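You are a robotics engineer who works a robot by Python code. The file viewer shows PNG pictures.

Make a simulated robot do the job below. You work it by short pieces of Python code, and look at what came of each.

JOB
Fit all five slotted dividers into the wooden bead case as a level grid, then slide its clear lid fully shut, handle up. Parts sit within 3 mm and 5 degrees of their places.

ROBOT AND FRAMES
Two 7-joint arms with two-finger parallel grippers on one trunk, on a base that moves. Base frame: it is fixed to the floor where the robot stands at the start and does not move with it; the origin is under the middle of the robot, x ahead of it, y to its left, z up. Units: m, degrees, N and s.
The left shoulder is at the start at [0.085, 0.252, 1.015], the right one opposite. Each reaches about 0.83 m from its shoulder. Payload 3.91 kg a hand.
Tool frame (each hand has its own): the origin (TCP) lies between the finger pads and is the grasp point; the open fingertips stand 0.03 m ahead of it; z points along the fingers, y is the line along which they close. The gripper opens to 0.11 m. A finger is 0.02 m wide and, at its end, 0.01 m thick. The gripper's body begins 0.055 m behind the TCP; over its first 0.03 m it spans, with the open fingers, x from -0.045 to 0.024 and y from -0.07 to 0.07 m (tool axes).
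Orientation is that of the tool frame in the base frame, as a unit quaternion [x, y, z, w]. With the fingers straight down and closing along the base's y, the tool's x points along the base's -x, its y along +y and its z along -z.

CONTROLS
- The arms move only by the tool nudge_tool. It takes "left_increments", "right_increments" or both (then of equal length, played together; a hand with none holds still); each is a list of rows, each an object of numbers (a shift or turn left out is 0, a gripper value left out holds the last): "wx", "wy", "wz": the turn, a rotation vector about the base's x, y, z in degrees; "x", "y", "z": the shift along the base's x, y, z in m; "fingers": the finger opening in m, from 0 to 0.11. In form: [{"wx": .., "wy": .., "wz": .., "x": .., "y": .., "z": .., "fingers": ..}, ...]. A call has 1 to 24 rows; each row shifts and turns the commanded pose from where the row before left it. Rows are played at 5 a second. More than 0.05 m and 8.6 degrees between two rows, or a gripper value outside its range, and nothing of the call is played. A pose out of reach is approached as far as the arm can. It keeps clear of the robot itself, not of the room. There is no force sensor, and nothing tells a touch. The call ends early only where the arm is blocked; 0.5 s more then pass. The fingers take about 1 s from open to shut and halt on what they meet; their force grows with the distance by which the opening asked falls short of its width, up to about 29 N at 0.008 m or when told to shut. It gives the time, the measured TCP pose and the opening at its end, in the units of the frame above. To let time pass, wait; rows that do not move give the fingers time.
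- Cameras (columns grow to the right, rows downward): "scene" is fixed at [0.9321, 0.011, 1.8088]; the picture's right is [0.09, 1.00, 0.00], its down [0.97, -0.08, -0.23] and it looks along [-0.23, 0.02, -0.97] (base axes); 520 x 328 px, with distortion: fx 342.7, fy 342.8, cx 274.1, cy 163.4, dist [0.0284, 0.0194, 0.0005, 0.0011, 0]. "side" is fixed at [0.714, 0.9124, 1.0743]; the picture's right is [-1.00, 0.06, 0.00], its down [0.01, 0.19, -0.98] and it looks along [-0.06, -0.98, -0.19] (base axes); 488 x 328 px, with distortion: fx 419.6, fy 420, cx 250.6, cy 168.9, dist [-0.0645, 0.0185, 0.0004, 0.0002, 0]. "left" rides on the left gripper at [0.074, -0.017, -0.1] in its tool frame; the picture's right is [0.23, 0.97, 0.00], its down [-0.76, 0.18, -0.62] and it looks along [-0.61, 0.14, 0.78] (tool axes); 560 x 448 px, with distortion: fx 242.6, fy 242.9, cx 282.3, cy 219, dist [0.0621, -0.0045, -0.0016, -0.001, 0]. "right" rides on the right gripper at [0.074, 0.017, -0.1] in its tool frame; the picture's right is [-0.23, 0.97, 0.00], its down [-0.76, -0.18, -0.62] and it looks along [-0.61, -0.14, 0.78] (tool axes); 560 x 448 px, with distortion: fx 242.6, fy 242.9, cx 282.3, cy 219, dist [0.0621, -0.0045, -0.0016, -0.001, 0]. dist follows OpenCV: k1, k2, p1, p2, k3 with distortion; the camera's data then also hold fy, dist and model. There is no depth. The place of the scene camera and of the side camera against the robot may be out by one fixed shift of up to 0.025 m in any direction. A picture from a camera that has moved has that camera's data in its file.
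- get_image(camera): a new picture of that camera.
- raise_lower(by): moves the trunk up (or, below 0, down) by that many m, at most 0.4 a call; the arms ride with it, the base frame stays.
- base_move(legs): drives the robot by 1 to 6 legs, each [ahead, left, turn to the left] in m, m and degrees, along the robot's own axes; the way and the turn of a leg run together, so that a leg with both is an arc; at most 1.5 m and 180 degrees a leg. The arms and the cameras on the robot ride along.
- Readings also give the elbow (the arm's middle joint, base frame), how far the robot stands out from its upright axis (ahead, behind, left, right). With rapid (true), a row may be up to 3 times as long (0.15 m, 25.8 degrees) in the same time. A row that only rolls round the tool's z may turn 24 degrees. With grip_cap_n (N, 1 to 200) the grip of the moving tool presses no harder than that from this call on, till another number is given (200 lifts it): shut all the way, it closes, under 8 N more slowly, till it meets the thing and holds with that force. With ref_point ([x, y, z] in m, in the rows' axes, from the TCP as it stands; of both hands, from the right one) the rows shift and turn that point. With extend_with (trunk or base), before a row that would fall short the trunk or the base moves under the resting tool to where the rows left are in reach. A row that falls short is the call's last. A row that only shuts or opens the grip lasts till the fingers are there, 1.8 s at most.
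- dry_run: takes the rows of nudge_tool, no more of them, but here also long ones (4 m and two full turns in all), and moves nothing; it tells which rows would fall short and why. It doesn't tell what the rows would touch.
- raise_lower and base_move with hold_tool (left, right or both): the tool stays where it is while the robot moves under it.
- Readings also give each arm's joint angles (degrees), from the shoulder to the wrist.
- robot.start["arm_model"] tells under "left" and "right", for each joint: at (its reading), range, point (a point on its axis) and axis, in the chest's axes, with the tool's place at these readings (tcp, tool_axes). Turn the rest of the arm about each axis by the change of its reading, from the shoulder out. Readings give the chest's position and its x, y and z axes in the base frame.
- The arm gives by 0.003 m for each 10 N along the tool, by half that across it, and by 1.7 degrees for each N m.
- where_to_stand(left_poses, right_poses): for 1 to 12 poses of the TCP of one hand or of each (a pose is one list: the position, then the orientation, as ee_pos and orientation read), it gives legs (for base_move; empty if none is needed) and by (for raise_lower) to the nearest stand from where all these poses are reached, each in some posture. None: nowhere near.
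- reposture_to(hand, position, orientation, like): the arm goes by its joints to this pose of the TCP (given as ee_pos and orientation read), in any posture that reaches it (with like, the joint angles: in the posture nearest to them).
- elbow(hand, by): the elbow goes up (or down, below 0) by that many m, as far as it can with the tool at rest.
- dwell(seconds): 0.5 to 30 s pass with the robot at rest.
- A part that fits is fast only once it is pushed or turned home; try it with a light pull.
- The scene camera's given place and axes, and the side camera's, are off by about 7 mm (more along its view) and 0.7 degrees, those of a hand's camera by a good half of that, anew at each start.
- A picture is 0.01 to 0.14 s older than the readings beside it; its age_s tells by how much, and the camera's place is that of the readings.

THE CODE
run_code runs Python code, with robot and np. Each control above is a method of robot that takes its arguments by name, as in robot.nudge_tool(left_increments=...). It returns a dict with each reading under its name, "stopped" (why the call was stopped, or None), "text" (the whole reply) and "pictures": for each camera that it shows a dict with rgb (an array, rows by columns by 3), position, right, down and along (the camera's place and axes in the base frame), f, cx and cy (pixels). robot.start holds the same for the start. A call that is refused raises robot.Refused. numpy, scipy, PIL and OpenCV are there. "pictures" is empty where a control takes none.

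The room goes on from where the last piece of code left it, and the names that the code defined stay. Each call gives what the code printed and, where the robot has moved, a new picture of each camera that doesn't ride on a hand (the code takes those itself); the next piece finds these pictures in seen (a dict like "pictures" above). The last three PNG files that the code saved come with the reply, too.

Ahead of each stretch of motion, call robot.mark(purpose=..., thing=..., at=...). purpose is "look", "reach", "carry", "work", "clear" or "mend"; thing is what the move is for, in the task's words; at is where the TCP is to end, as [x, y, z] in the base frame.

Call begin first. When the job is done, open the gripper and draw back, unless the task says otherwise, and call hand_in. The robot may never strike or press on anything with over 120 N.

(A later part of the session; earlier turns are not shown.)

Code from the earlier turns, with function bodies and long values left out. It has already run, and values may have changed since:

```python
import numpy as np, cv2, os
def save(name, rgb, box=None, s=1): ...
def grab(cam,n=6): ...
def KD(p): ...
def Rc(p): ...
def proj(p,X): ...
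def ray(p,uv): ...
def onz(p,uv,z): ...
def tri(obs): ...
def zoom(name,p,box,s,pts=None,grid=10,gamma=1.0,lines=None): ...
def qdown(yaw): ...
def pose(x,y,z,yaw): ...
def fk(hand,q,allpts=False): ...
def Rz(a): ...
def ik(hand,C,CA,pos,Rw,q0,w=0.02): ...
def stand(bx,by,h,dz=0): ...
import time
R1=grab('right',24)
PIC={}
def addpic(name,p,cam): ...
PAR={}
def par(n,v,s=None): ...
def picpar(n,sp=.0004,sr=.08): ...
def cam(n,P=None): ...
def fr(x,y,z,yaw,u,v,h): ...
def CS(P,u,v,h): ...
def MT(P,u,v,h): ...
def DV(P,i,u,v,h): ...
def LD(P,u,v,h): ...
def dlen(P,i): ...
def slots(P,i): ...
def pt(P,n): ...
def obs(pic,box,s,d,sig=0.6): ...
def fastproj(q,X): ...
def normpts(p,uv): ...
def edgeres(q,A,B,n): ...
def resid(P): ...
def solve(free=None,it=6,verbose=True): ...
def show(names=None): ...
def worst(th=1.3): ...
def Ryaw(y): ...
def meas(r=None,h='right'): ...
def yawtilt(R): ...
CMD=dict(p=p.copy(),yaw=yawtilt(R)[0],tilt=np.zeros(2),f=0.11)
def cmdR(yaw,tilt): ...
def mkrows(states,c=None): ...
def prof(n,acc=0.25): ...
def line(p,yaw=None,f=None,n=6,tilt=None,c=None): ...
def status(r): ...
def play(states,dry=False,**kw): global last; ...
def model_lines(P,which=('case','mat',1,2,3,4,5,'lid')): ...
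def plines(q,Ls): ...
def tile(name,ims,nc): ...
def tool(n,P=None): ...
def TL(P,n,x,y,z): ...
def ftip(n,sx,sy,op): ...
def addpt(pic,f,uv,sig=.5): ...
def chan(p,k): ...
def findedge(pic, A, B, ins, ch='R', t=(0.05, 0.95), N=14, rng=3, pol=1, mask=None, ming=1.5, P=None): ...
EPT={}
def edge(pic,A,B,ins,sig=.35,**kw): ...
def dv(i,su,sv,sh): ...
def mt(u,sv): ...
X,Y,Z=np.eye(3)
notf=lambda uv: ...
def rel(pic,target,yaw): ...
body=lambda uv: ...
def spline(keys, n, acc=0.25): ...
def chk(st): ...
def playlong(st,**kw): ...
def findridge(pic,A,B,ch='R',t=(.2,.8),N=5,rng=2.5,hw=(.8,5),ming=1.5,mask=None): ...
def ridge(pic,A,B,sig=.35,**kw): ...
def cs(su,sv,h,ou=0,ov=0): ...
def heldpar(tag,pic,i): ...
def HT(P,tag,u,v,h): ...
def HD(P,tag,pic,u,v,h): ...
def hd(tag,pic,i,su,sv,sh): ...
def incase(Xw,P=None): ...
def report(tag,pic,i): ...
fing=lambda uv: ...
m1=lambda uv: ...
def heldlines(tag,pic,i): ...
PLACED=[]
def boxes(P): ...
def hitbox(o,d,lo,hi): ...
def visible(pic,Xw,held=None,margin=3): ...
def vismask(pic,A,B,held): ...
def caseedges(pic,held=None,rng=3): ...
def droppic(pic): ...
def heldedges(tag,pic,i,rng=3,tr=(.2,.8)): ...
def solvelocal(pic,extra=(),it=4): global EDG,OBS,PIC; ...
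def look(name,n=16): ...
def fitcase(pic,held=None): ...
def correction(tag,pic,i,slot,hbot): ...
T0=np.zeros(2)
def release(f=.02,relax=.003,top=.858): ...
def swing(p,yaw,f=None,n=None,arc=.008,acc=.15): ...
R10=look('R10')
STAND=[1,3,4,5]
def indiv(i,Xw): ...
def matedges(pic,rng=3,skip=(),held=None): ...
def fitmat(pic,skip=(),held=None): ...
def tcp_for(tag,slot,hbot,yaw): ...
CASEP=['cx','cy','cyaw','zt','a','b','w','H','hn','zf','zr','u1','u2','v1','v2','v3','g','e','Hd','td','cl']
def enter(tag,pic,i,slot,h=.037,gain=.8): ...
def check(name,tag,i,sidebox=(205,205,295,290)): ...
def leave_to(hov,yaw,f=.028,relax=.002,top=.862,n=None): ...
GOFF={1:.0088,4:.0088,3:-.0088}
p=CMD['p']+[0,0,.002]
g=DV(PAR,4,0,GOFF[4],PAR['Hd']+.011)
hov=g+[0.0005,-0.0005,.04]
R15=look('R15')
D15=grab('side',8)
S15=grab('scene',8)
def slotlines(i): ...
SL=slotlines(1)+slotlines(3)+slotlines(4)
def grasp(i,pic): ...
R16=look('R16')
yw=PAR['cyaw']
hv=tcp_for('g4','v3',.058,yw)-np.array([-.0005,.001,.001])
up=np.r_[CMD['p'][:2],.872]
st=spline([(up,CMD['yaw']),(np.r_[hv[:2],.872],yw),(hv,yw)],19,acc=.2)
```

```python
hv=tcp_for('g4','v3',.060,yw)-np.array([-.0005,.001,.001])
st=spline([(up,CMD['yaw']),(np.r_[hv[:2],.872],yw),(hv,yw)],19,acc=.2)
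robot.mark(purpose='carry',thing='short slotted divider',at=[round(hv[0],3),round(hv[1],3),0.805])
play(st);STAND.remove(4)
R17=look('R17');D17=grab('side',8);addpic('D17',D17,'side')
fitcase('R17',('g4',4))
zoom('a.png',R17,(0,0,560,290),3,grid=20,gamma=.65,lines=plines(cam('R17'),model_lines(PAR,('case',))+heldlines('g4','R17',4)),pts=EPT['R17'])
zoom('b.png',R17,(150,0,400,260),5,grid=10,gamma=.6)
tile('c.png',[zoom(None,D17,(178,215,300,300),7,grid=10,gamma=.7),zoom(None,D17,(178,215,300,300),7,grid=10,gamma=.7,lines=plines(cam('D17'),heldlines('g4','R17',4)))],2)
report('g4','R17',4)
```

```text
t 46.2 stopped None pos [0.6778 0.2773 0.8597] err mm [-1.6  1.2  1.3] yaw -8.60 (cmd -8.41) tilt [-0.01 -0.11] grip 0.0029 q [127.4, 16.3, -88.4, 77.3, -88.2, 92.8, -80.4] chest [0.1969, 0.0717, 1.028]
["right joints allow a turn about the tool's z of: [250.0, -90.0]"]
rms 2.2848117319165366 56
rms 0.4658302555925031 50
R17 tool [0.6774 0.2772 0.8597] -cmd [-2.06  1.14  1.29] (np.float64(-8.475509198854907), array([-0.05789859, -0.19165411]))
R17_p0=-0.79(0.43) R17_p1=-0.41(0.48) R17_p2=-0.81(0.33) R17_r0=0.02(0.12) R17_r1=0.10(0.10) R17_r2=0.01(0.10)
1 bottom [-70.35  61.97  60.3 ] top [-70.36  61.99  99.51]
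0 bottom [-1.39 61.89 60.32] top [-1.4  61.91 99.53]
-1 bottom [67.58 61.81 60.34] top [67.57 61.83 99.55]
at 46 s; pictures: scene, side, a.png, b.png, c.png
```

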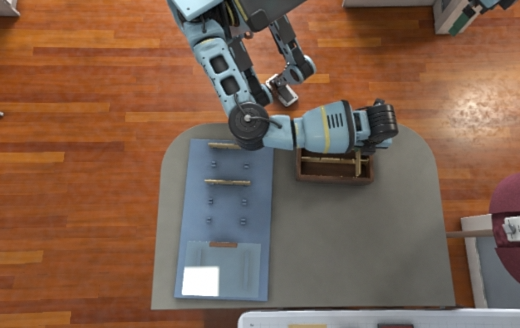

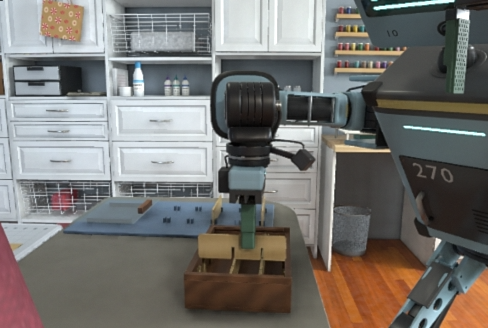

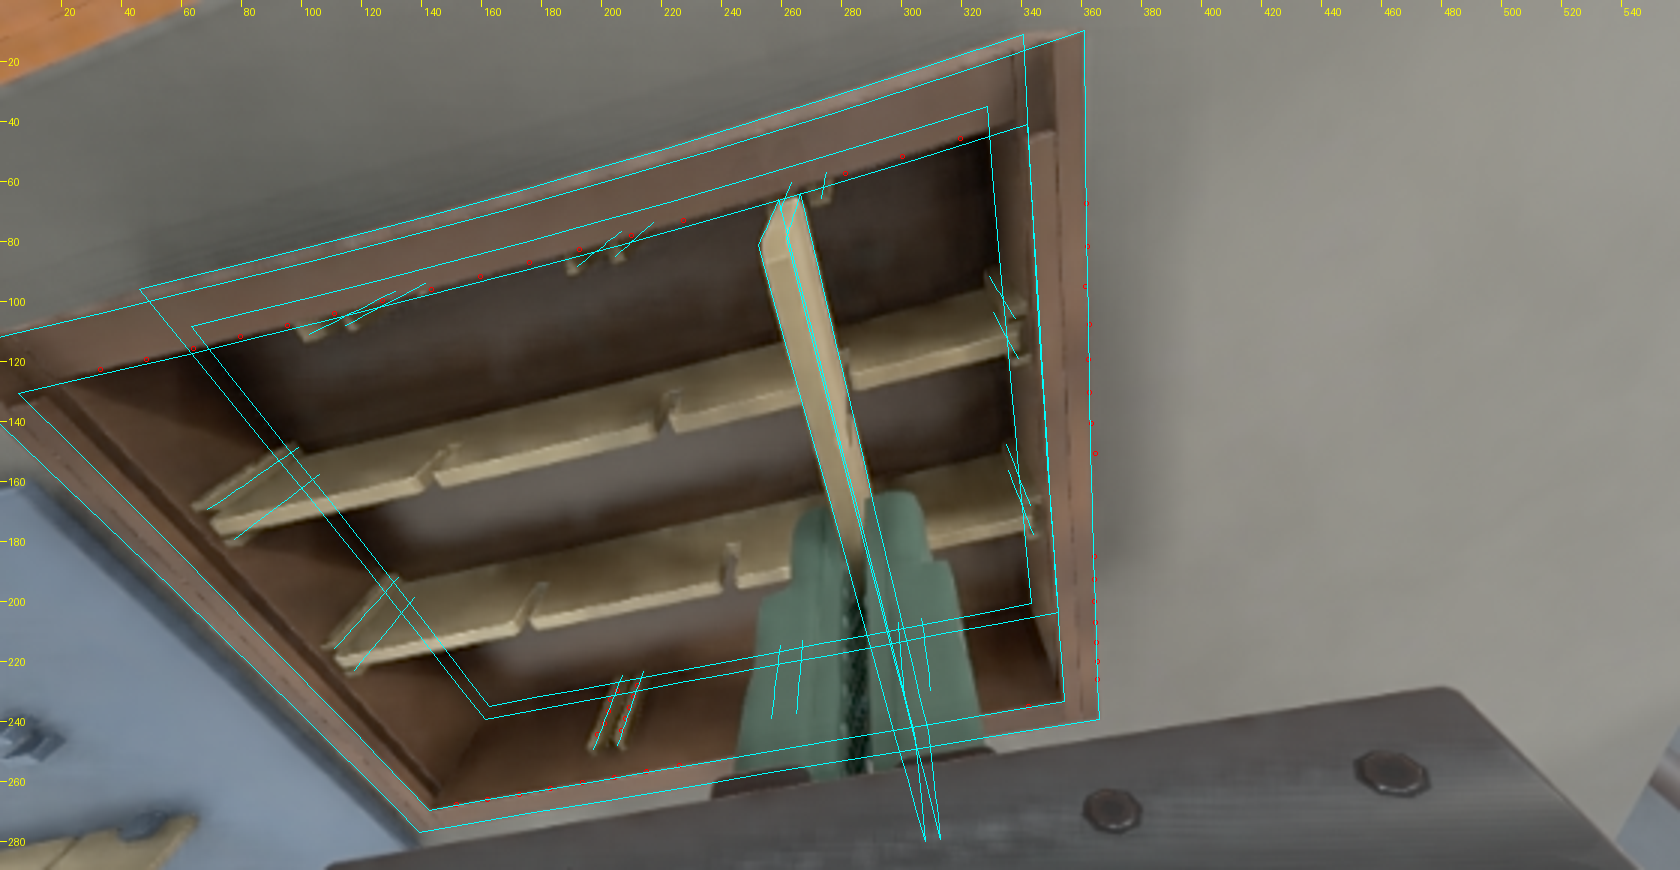

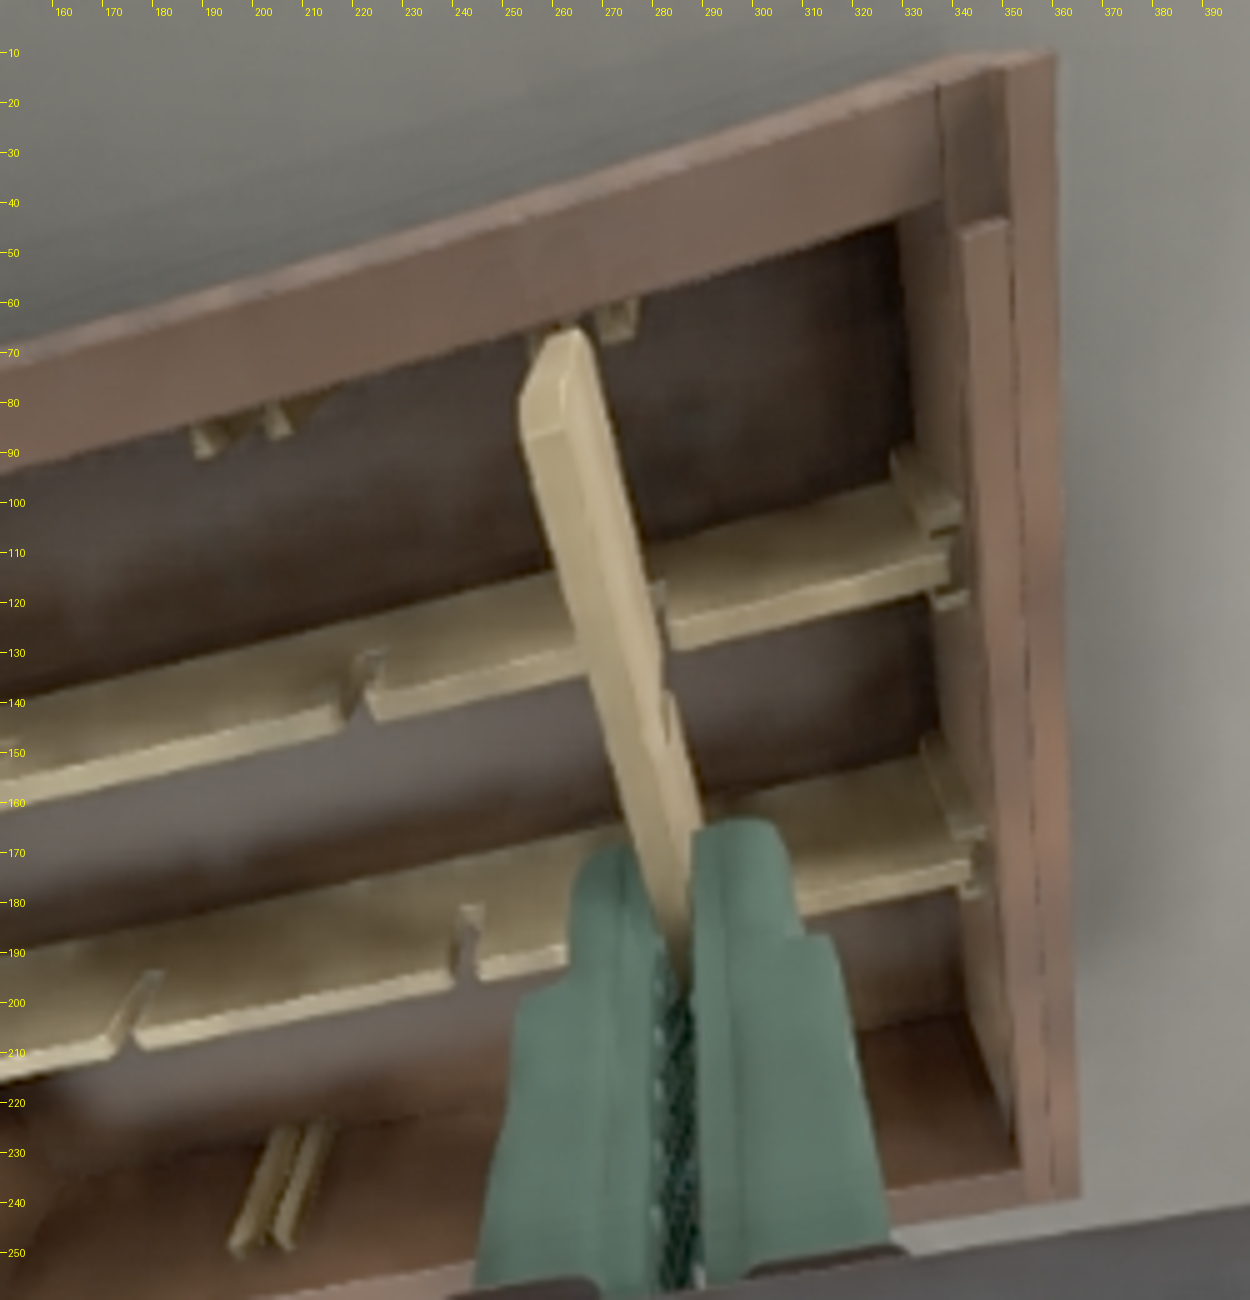

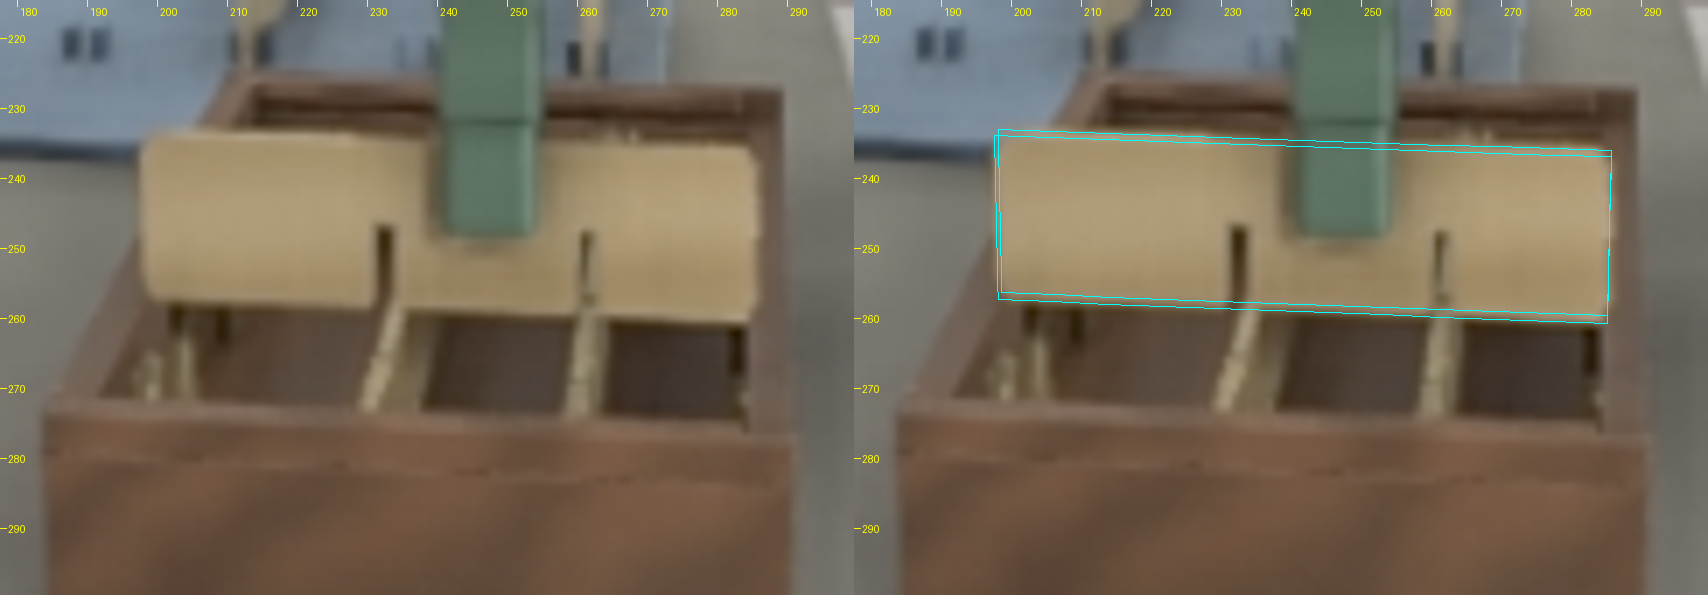

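```python
for k in('u1','u2','v1','v2','v3'): par('p'+k+'a',0,.0005);par('p'+k+'b',0,.0006);par('p'+k+'z',0,.002)
par('zp',.006,.002)
def PL(P,k,s,c,h):  # s along, c across, h above its lower edge
    return CS(P,P[k]+P['p'+k+'a']+c,P['p'+k+'b']+s,P['zp']+P['p'+k+'z']+h) if k[0]=='u' else CS(P,P['p'+k+'b']+s,P[k]+P['p'+k+'a']+c,P['zp']+P['p'+k+'z']+h)
def pl(k,ss,sc,sh): return lambda P:PL(P,k,ss*((P['b'] if k[0]=='u' else P['a'])-P['cl']),sc*P['td']/2,sh*P['Hd'])
def placededges(pic,held=None,rng=2.5):
    q=cam(pic);c=incase(q['position']);U=Rz(PAR['cyaw'])@X;V=Rz(PAR['cyaw'])@Y
    for k in list(PLACED):
        j=0 if k[0]=='u' else 1;s=1 if c[j]>PAR[k] else -1;A,B=pl(k,1,-s,1),pl(k,-1,-s,1)
        keep=list(PLACED);PLACED[:]=[x for x in keep if x!=k]
        m=vismask(pic,A,B,held);PLACED[:]=keep
        if m: edge(pic,A,B,s*(U if j==0 else V),ch='G',mask=m,rng=rng,N=18,ming=5,t=(.08,.92))
def sideheld(dpic,tag,pic,i,fu):
    # face-on view of a held short divider; fu: columns hidden by the finger
    R=tool(pic)[1];sn=1 if R[1,1]>0 else -1   # side of the divider that faces the side camera
    m=lambda uv: not(fu[0]<uv[0]<fu[1])
    for sv in(1,-1):
        e=hd(tag,pic,i,0,sv,.5)(PAR);n=R[:,1]*sn;o=R[:,0]*sv;front=(cam(dpic)['position']-e)@o<0
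        su=sn if front else -sn
        edge(dpic,hd(tag,pic,i,su,sv,1),hd(tag,pic,i,su,sv,0),-o,ch='RB' if o[0]>0 else 'G',t=(.2,.8),N=6,rng=2)
    edge(dpic,hd(tag,pic,i,sn,1,0),hd(tag,pic,i,sn,-1,0),Z,ch='G',rng=2,N=14,ming=8)
    edge(dpic,hd(tag,pic,i,-sn,1,1),hd(tag,pic,i,-sn,-1,1),-Z,ch='G',rng=2,N=14,mask=m,ming=8)
obs('R17',(150,0),5,dict(near_2a_t=(205,443),near_2b_t=(280,424),near_3b_t=(622,325),C_itop=(1022,1167),C_top=(1082,1197),B_top=(1057,48)),.9)
for k,v,xy in(('u1','v2',(359,714)),('u2','v2',(465,976)),('u2','v1',(127,1045))):
    addpt('R17',(lambda k,v:lambda P:PL(P,k,P[v],0,P['Hd']))(k,v),(149.5+xy[0]/5,xy[1]/5-.5),.8)
for pic,h in(('R17',('g4',4)),('R14',('g5',5)),('R13',('g5',5)),('R12',('g5',5))):
    keep=list(PLACED)
    if pic!='R17': PLACED[:]=['u1']
    placededges(pic,h);PLACED[:]=keep
heldedges('g4','R17',4,tr=(.15,.6))
sideheld('D17','g4','R17',4,(237,258))
for s,xy in((-1,(384,270)),(1,(587,272))):
    addpt('D17',(lambda s:lambda P:HD(P,'g4','R17',0,-P['u2'] if s<0 else -P['u1'],.012))(s),(177.5+xy[0]/7,214.5+xy[1]/7),.6)
t=time.time();solve(it=2);print(time.time()-t)
show(CASEP+['zp']+[k for k in PAR if k.startswith(('R17','g4','pu'))]);report('g4','R17',4)
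```

```text
rms 0.5469103465229417 2142
25.691365003585815
cx=679.67(0.27) cy=214.33(0.28) cyaw=-8.47(0.07) zt=748.27(0.67) a=69.72(0.13) b=104.70(0.19) w=9.63(0.05) H=55.50(0.55) hn=45.72(0.60) zf=5.00(0.63) zr=43.50(0.56) u1=-31.55(0.21) u2=14.13(0.21) v1=-44.34(0.15) v2=17.84(0.14) v3=62.09(0.18) g=4.26(0.03) e=3.04(0.13) Hd=39.40(0.22) td=3.98(0.12) cl=0.65(0.14) zp=5.61(1.24) g4x=-9.72(0.29) g4y=-0.04(0.20) g4z=11.98(0.40) g4yaw=0.01(0.22) g4pdeg=-0.19(0.18) g4rdeg=0.11(0.24) R17_p0=-0.70(0.47) R17_r0=0.02(0.11) R17_p1=0.06(0.48) R17_r1=0.10(0.10) R17_p2=-0.78(0.36) R17_r2=-0.08(0.09) pu1a=0.01(0.22) pu1b=0.26(0.44) pu1z=0.03(1.21) pu2a=0.14(0.42) pu2b=0.15(0.45) pu2z=-0.42(1.28)
1 bottom [-70.45  61.98  60.38] top [-70.47  61.88  99.78]
0 bottom [-1.38 61.87 60.41] top [-1.39 61.78 99.8 ]
-1 bottom [67.7  61.76 60.43] top [67.68 61.67 99.83]
at 46 s; pictures: none, as the robot has not moved
```

```python
enter('g4','R17',4,'v3')
check('R18','g4',4,(185,215,295,295))
```

```text
correction (case frame, mm) [  1.38   0.22 -23.41] yaw 0.09 end height diff -0.05
t 47.9 stopped None pos [0.6802 0.2768 0.8348] err mm [-0.6  0.7 -0.2] yaw -8.49 (cmd -8.34) tilt [-0.25 -0.21] grip 0.0029 q [125.3, 16.2, -89.5, 76.7, -89.8, 91.0, -80.8] chest [0.1967, 0.0714, 1.0281]
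["right joints allow a turn about the tool's z of: [250.0, -90.0]"]
rms 0.2803311974413785 49
rms 0.2814391286230097 49
R18 tool [0.6798 0.2775 0.8342] -cmd [-0.97  1.47 -0.83] (np.float64(-8.571812324074285), array([-0.25717804, -0.22164898]))
R18_p0=-0.22(0.41) R18_p1=0.00(0.41) R18_p2=0.88(0.26) R18_r0=0.03(0.12) R18_r1=-0.01(0.11) R18_r2=-0.04(0.09)
1 bottom [-68.4   62.49  34.54] top [-68.44  62.57  73.93]
0 bottom [ 0.68 62.35 34.61] top [ 0.64 62.43 74.01]
-1 bottom [69.75 62.22 34.69] top [69.71 62.29 74.09]
at 48 s; pictures: scene, side, a.png, b.png
```

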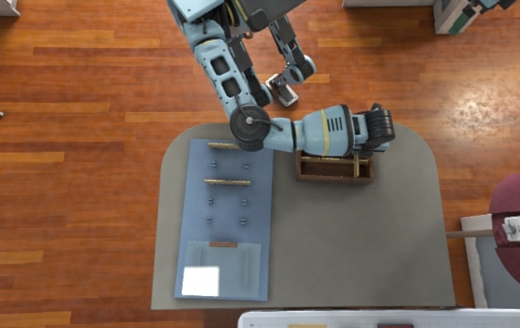

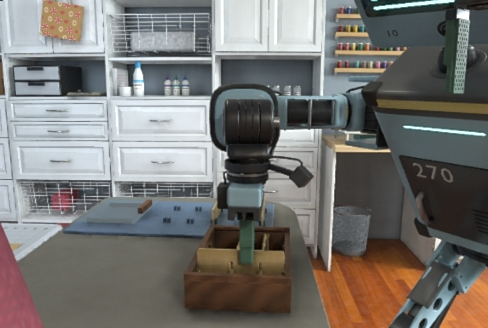

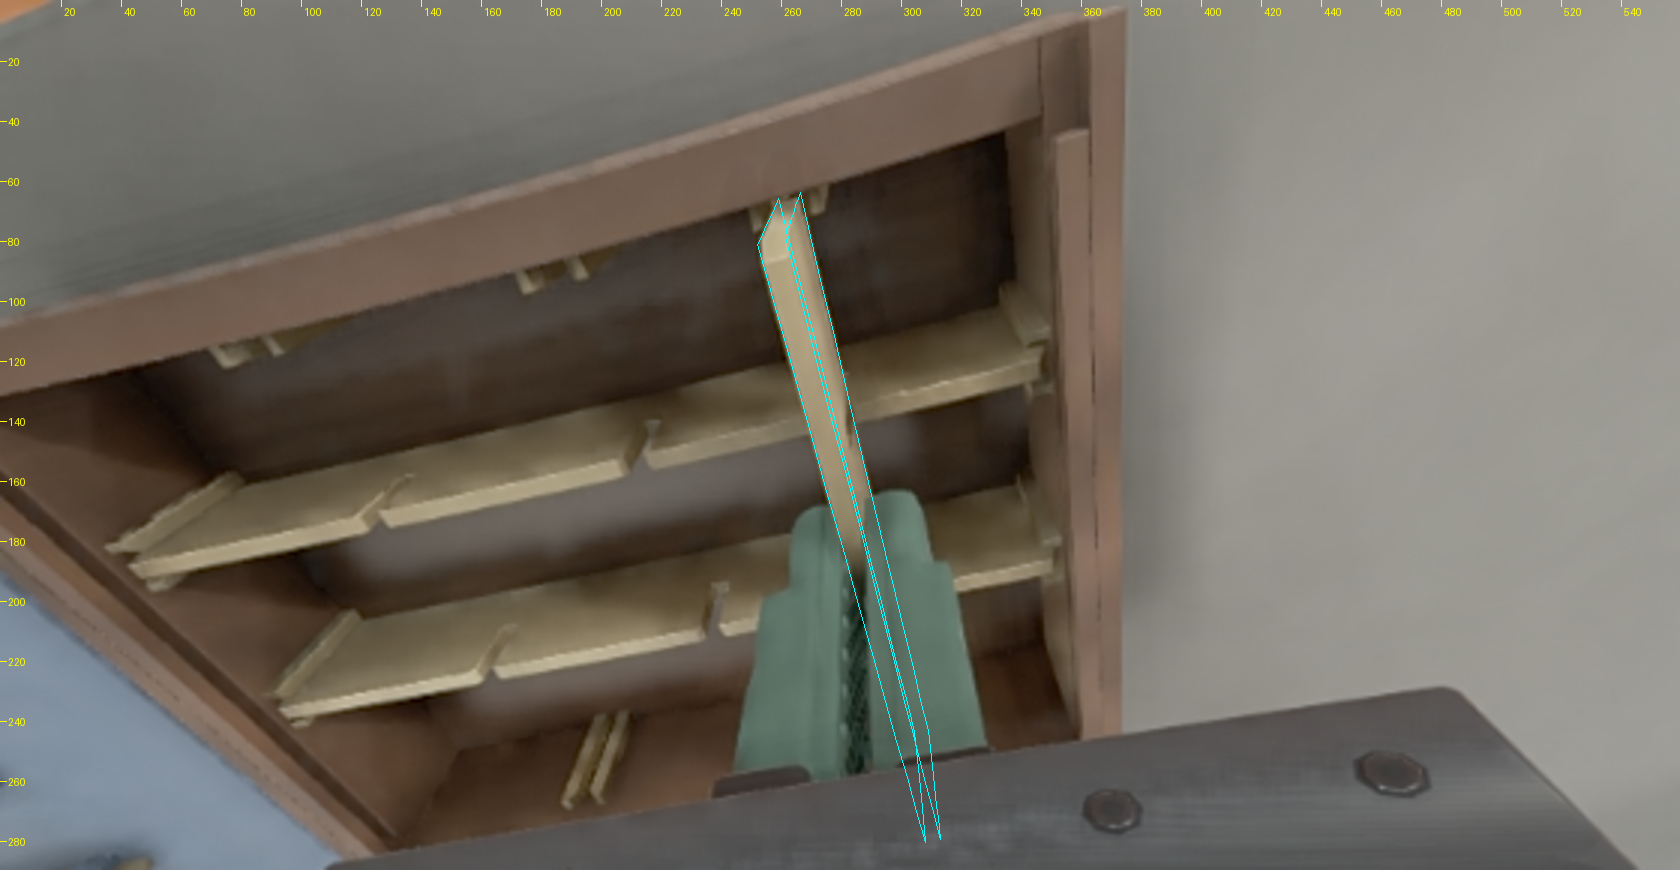

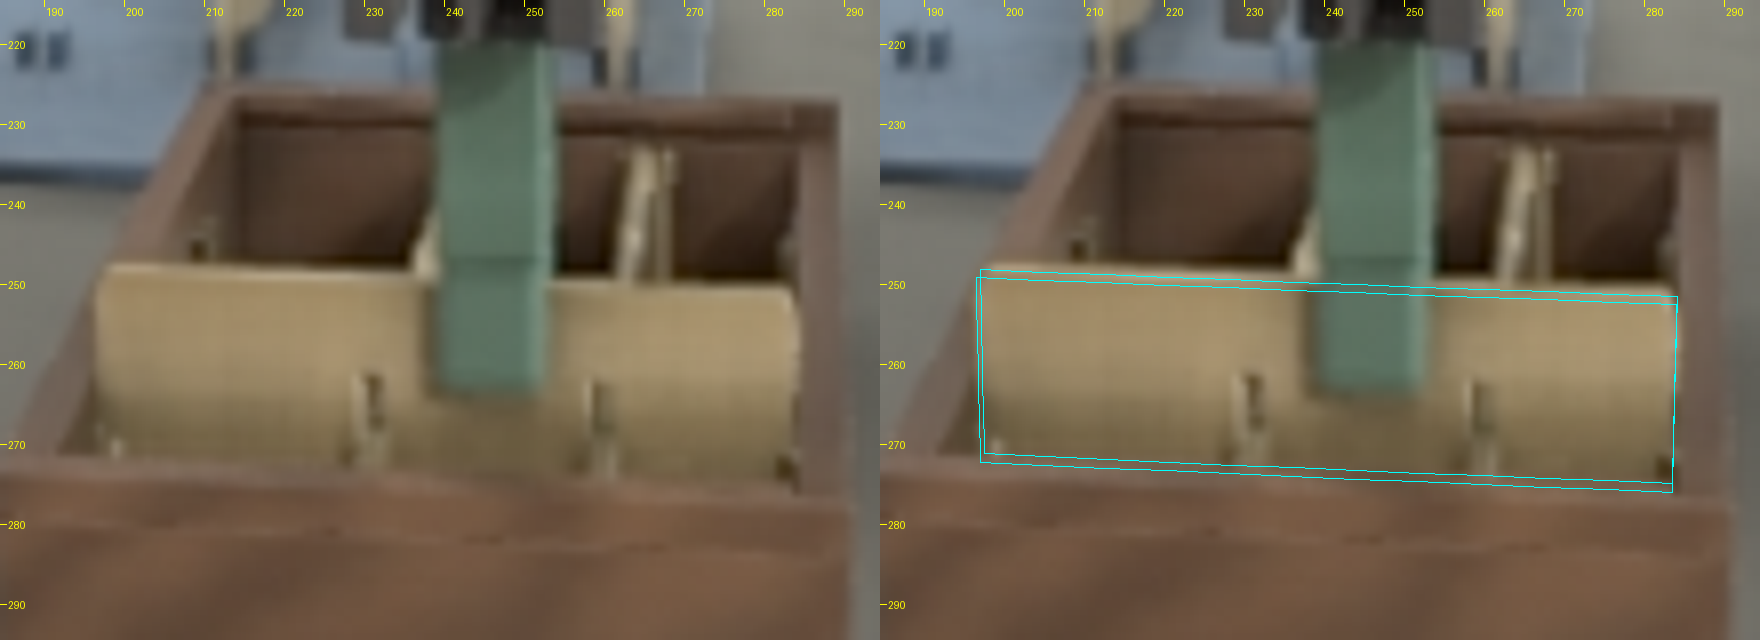

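```python
tp,ty=correction('g4','R18',4,'v3',.0015)
play(line(np.r_[(CMD['p'][:2]+tp[:2])/2,tp[2]],n=7))
check('R19','g4',4,(185,215,295,295))
```

```text
correction (case frame, mm) [ -0.68  -0.26 -33.11] yaw 0.11 end height diff -0.15
t 49.4 stopped None pos [0.68   0.2774 0.8034] err mm [-0.5  1.4  1.5] yaw -8.60 (cmd -8.34) tilt [ 0.21 -0.25] grip 0.0029 q [122.6, 16.3, -90.7, 76.8, -92.0, 88.0, -80.8] chest [0.1965, 0.0716, 1.0281]
["right joints allow a turn about the tool's z of: [250.0, -90.0]"]
rms 0.23778303129895104 24
rms 0.223136835530238 24
R19 tool [0.6799 0.2775 0.8028] -cmd [-0.51  1.56  0.91] (np.float64(-8.465356281961588), array([ 0.09023874, -0.27191478]))
R19_p0=-0.68(0.40) R19_p1=-0.12(0.50) R19_p2=0.22(0.64) R19_r0=0.01(0.14) R19_r1=0.02(0.13) R19_r2=0.06(0.11)
1 bottom [-68.3   62.71   3.16] top [-68.34  62.55  42.56]
0 bottom [ 0.77 62.71  3.23] top [ 0.73 62.54 42.63]
-1 bottom [69.85 62.7   3.31] top [69.81 62.53 42.71]
at 49 s; pictures: scene, side, a.png, b.png
```

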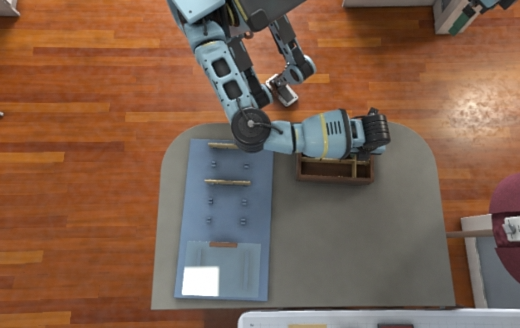

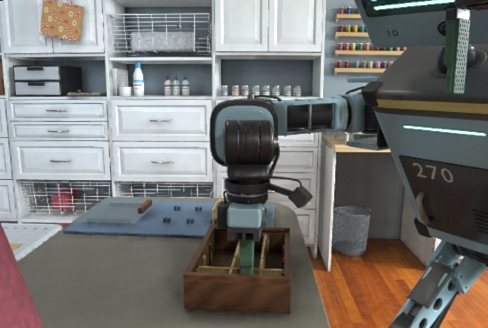

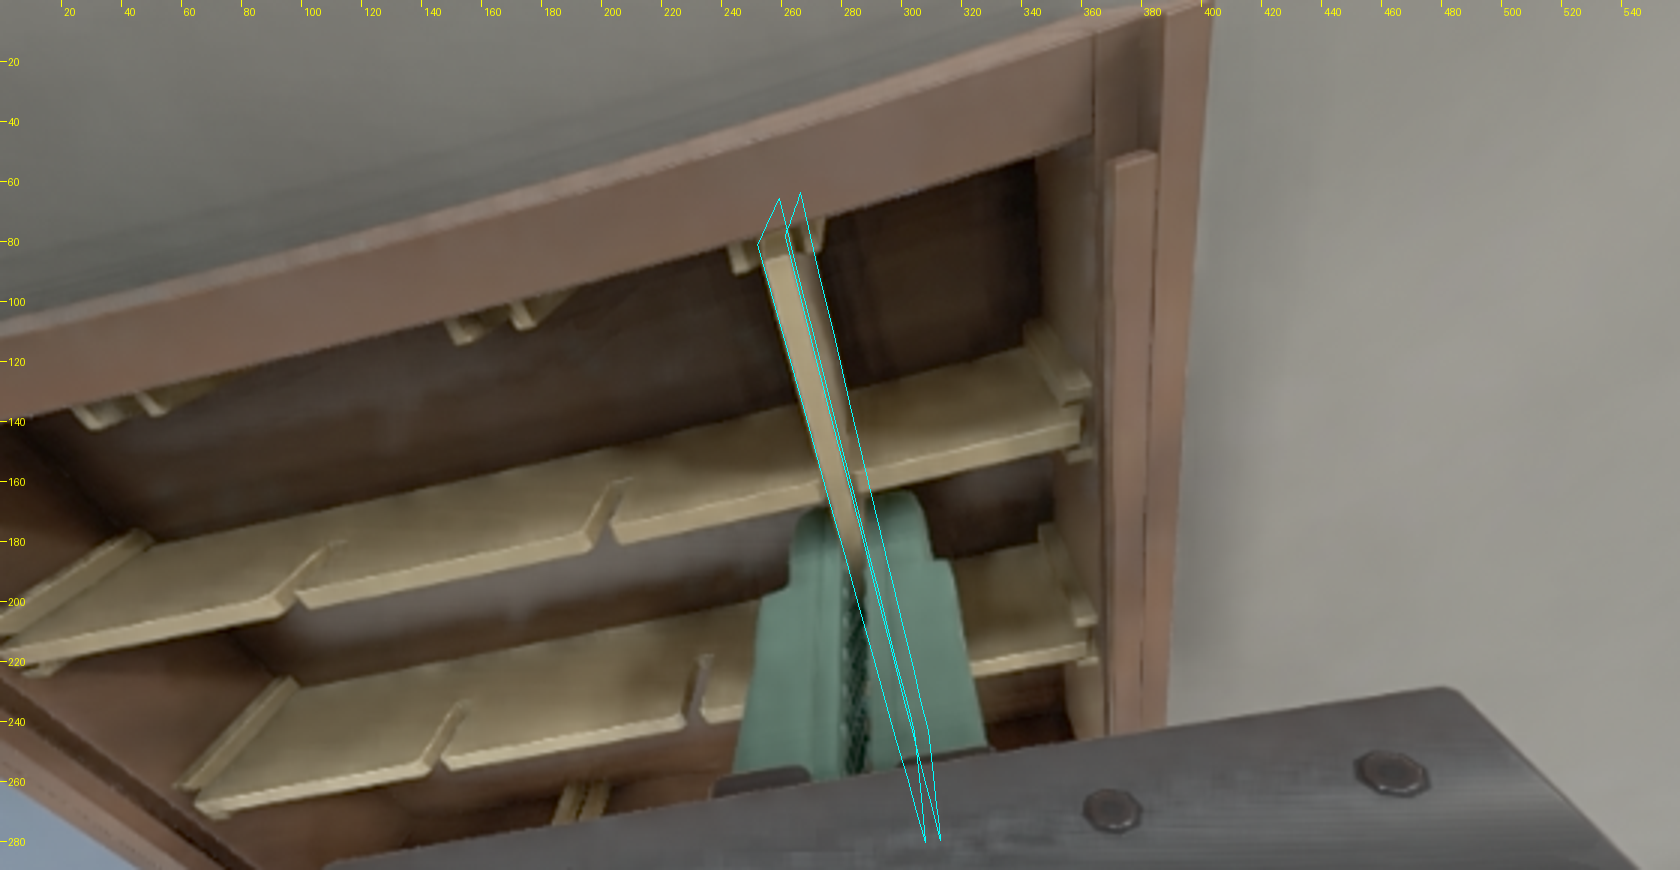

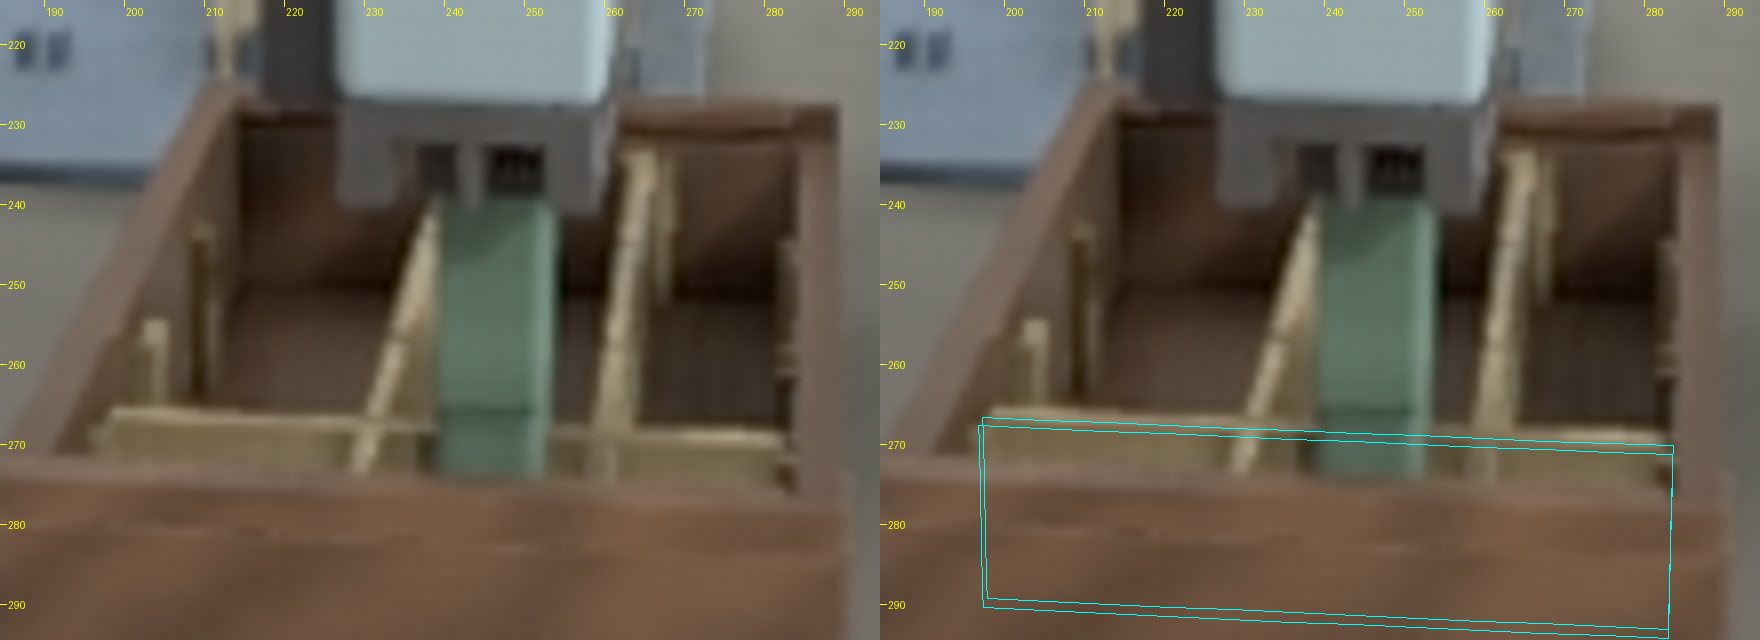

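```python
robot.mark(purpose='work',thing='short slotted divider',at=(CMD['p']-[0,0,.0025]).round(3).tolist())
play(line(CMD['p']-[0,0,.0025],n=2))
check('R20','g4',4,(185,215,295,295))
tile('c.png',[zoom(None,PIC['R19'],(230,60,320,190),7,gamma=.6),zoom(None,PIC['R20'],(230,60,320,190),7,gamma=.6)],2)
```

```text
t 50.1 stopped None pos [0.68   0.2772 0.8034] err mm [-0.5  1.2  4. ] yaw -8.60 (cmd -8.34) tilt [ 0.33 -0.25] grip 0.0029 q [122.6, 16.4, -90.7, 77.0, -92.1, 87.9, -80.8] chest [0.1964, 0.0715, 1.0281]
["right joints allow a turn about the tool's z of: [250.0, -90.0]"]
rms 0.2307413727172349 22
rms 0.18511335859637293 26
R20 tool [0.6796 0.2768 0.8046] -cmd [-0.89  0.77  5.14] (np.float64(-8.482115750779691), array([ 0.19217249, -0.34326414]))
R20_p0=-1.36(0.39) R20_p1=-0.14(0.39) R20_p2=-0.17(0.25) R20_r0=0.03(0.13) R20_r1=0.10(0.11) R20_r2=0.11(0.10)
1 bottom [-68.5   62.     4.83] top [-68.58  61.76  44.23]
0 bottom [ 0.57 61.97  4.97] top [ 0.49 61.73 44.37]
-1 bottom [69.64 61.94  5.11] top [69.56 61.7  44.51]
at 50 s; pictures: scene, side, a.png, b.png, c.png
```

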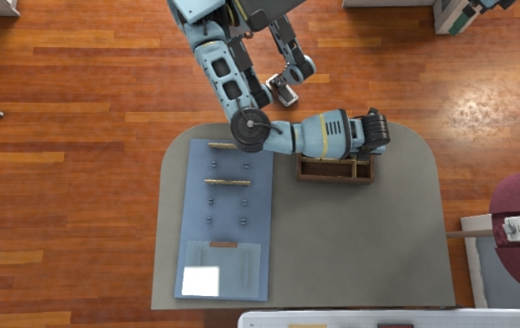

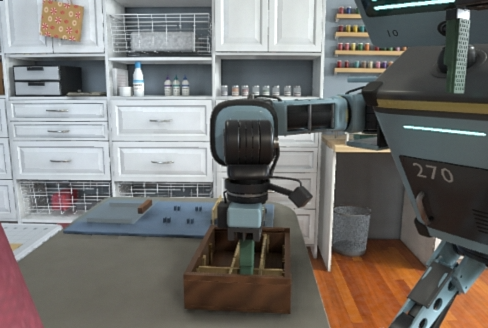

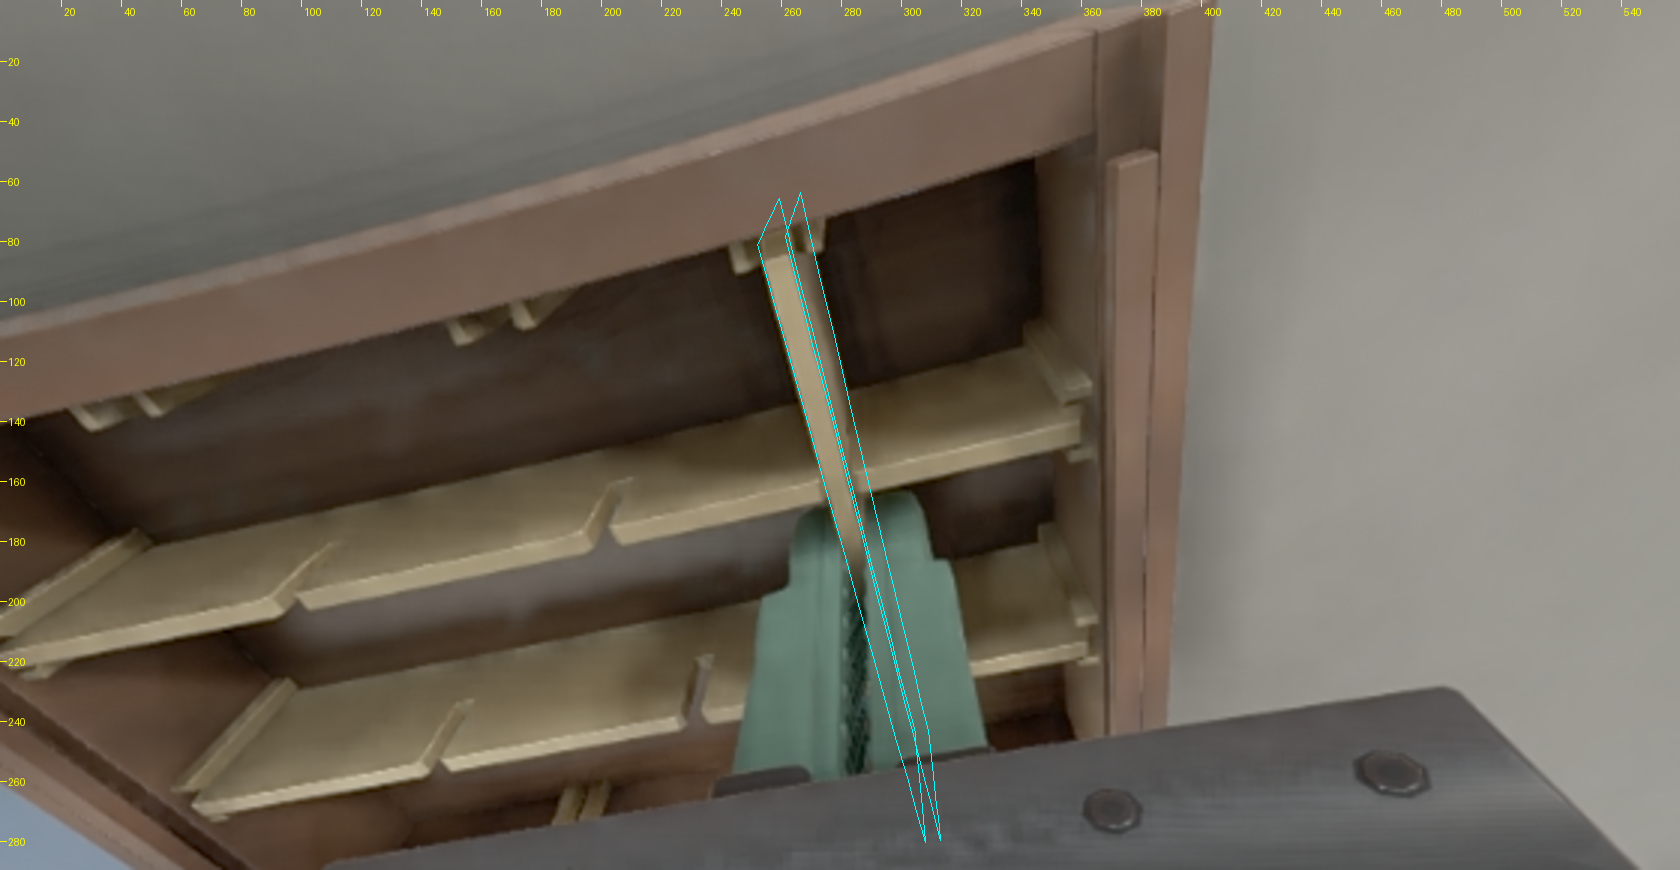

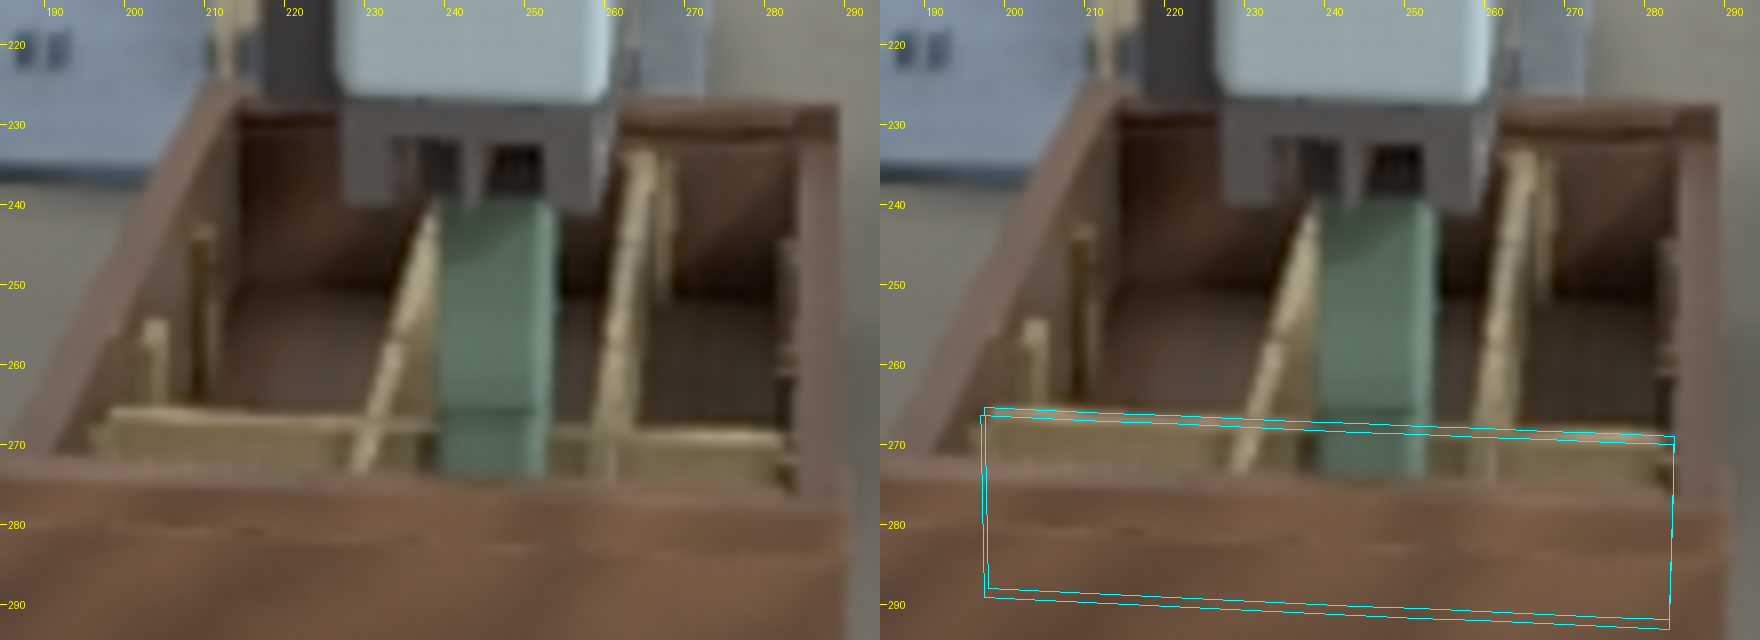

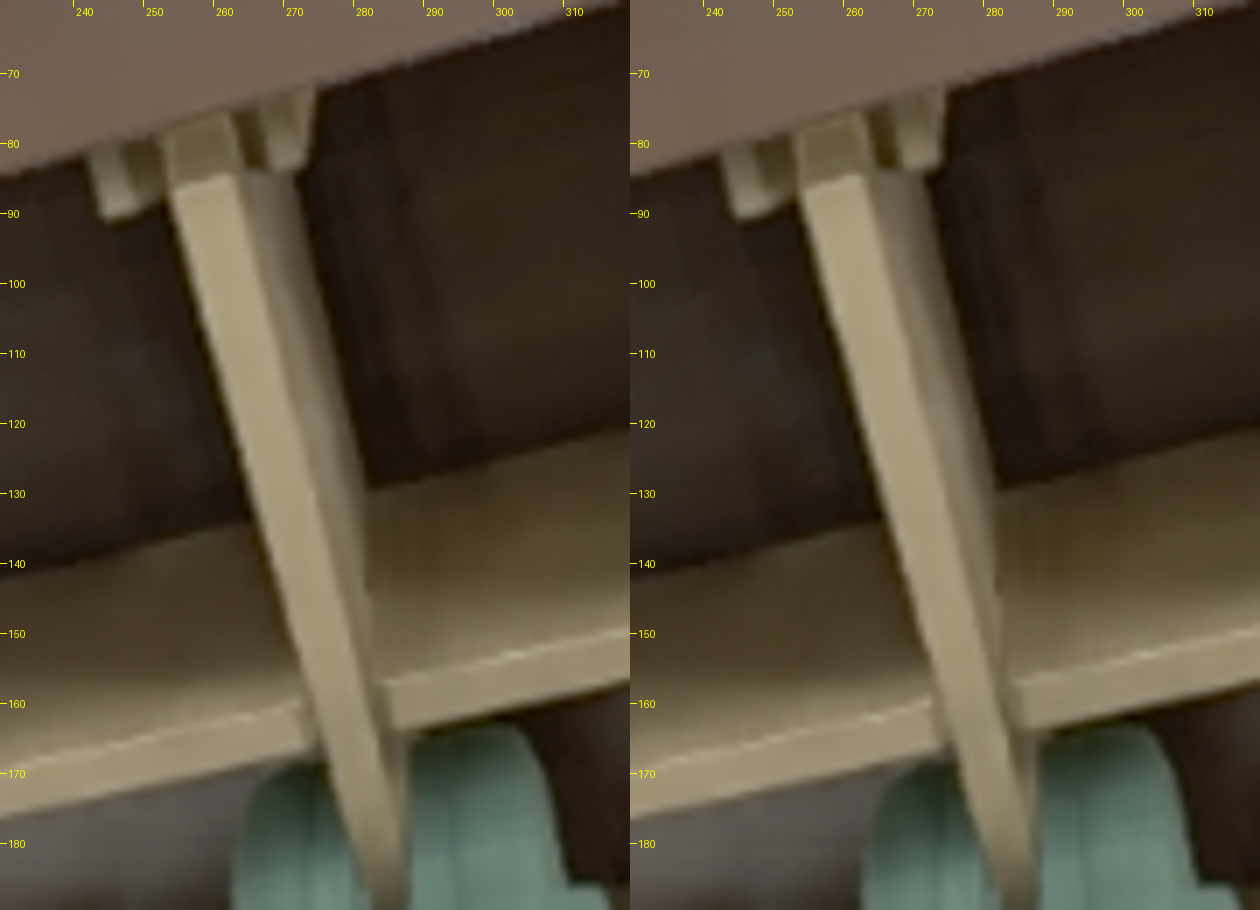

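```python
def letgo_and_hover(i,slot,relax,n,thing='short slotted divider'):
    robot.mark(purpose='clear',thing=thing,at=[round(CMD['p'][0],3),round(CMD['p'][1],3),0.86])
    p=CMD['p']+[0,0,relax]
    play([(p,CMD['yaw'],T0,None),(p,CMD['yaw'],T0,.018)])
    PLACED.append(slot)
    g=DV(PAR,i,0,GOFF[i],PAR['Hd']+.011);hov=g+[0.0005,-0.0005,.04];yw=PAR['myaw']-90.1
    st=spline([(np.r_[CMD['p'][:2],.864],CMD['yaw']),(np.r_[hov[:2],.858],yw),(hov,yw)],n,acc=.2)
    st=[(a,b,c,.028 if k>4 else None) for k,(a,b,c,d) in enumerate(st)];chk(st);print([s[0].round(3) for s in st[:5]],[round(s[1]) for s in st[:5]])
    robot.mark(purpose='reach',thing='short slotted divider',at=g.round(3).tolist())
    play(st);return g
g=letgo_and_hover(3,'v3',.004,19)
R21=look('R21');fitmat('R21');print(tool('R21')[0],yawtilt(tool('R21')[1]),g)
D21=grab('side',8);S21=grab('scene',8)
zoom('a.png',R21,(0,0,560,290),3,grid=20,gamma=.8,lines=plines(cam('R21'),model_lines(PAR,('mat','lid',1,3))),pts=EPT['R21'])
tile('b.png',[zoom(None,D21,(175,215,300,320),6,gamma=.65),zoom(None,S21,(285,120,385,192),8,gamma=.65)],2)
```

```text
t 50.9 stopped None pos [0.6804 0.2758 0.8018] err mm [-0.1 -0.2 -1.6] yaw -8.49 (cmd -8.34) tilt [-0.14 -0.33] grip 0.0179 q [122.5, 16.2, -90.9, 76.6, -92.0, 88.2, -80.8] chest [0.1968, 0.0717, 1.028]
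["right joints allow a turn about the tool's z of: [250.0, -90.0]"]
19 max step 0.0318 max turn 6.98
[array([0.68 , 0.276, 0.808]), array([0.68 , 0.276, 0.82 ]), array([0.681, 0.275, 0.84 ]), array([0.682, 0.265, 0.859]), array([0.685, 0.238, 0.863])] [-8, -8, -8, -11, -17]
t 54.9 stopped None pos [ 0.7302 -0.1278  0.843 ] err mm [ 0.2  1.5 -0.6] yaw -97.95 (cmd -98.05) tilt [ 0.08 -0.09] grip 0.0278 q [124.8, 83.0, -86.8, 115.2, -88.6, 92.7, -19.8] chest [0.1966, 0.0715, 1.0269]
["right joints allow a turn about the tool's z of: [190.0, -150.0]"]
rms 1.2579022174362713 46
rms 0.6728673847198198 44
[ 0.73063534 -0.1282734   0.84312134] (np.float64(-98.09085554326792), array([0.27304011, 0.02814868])) [ 0.72947915 -0.12884379  0.80362198]
at 55 s; pictures: scene, side, a.png, b.png
```

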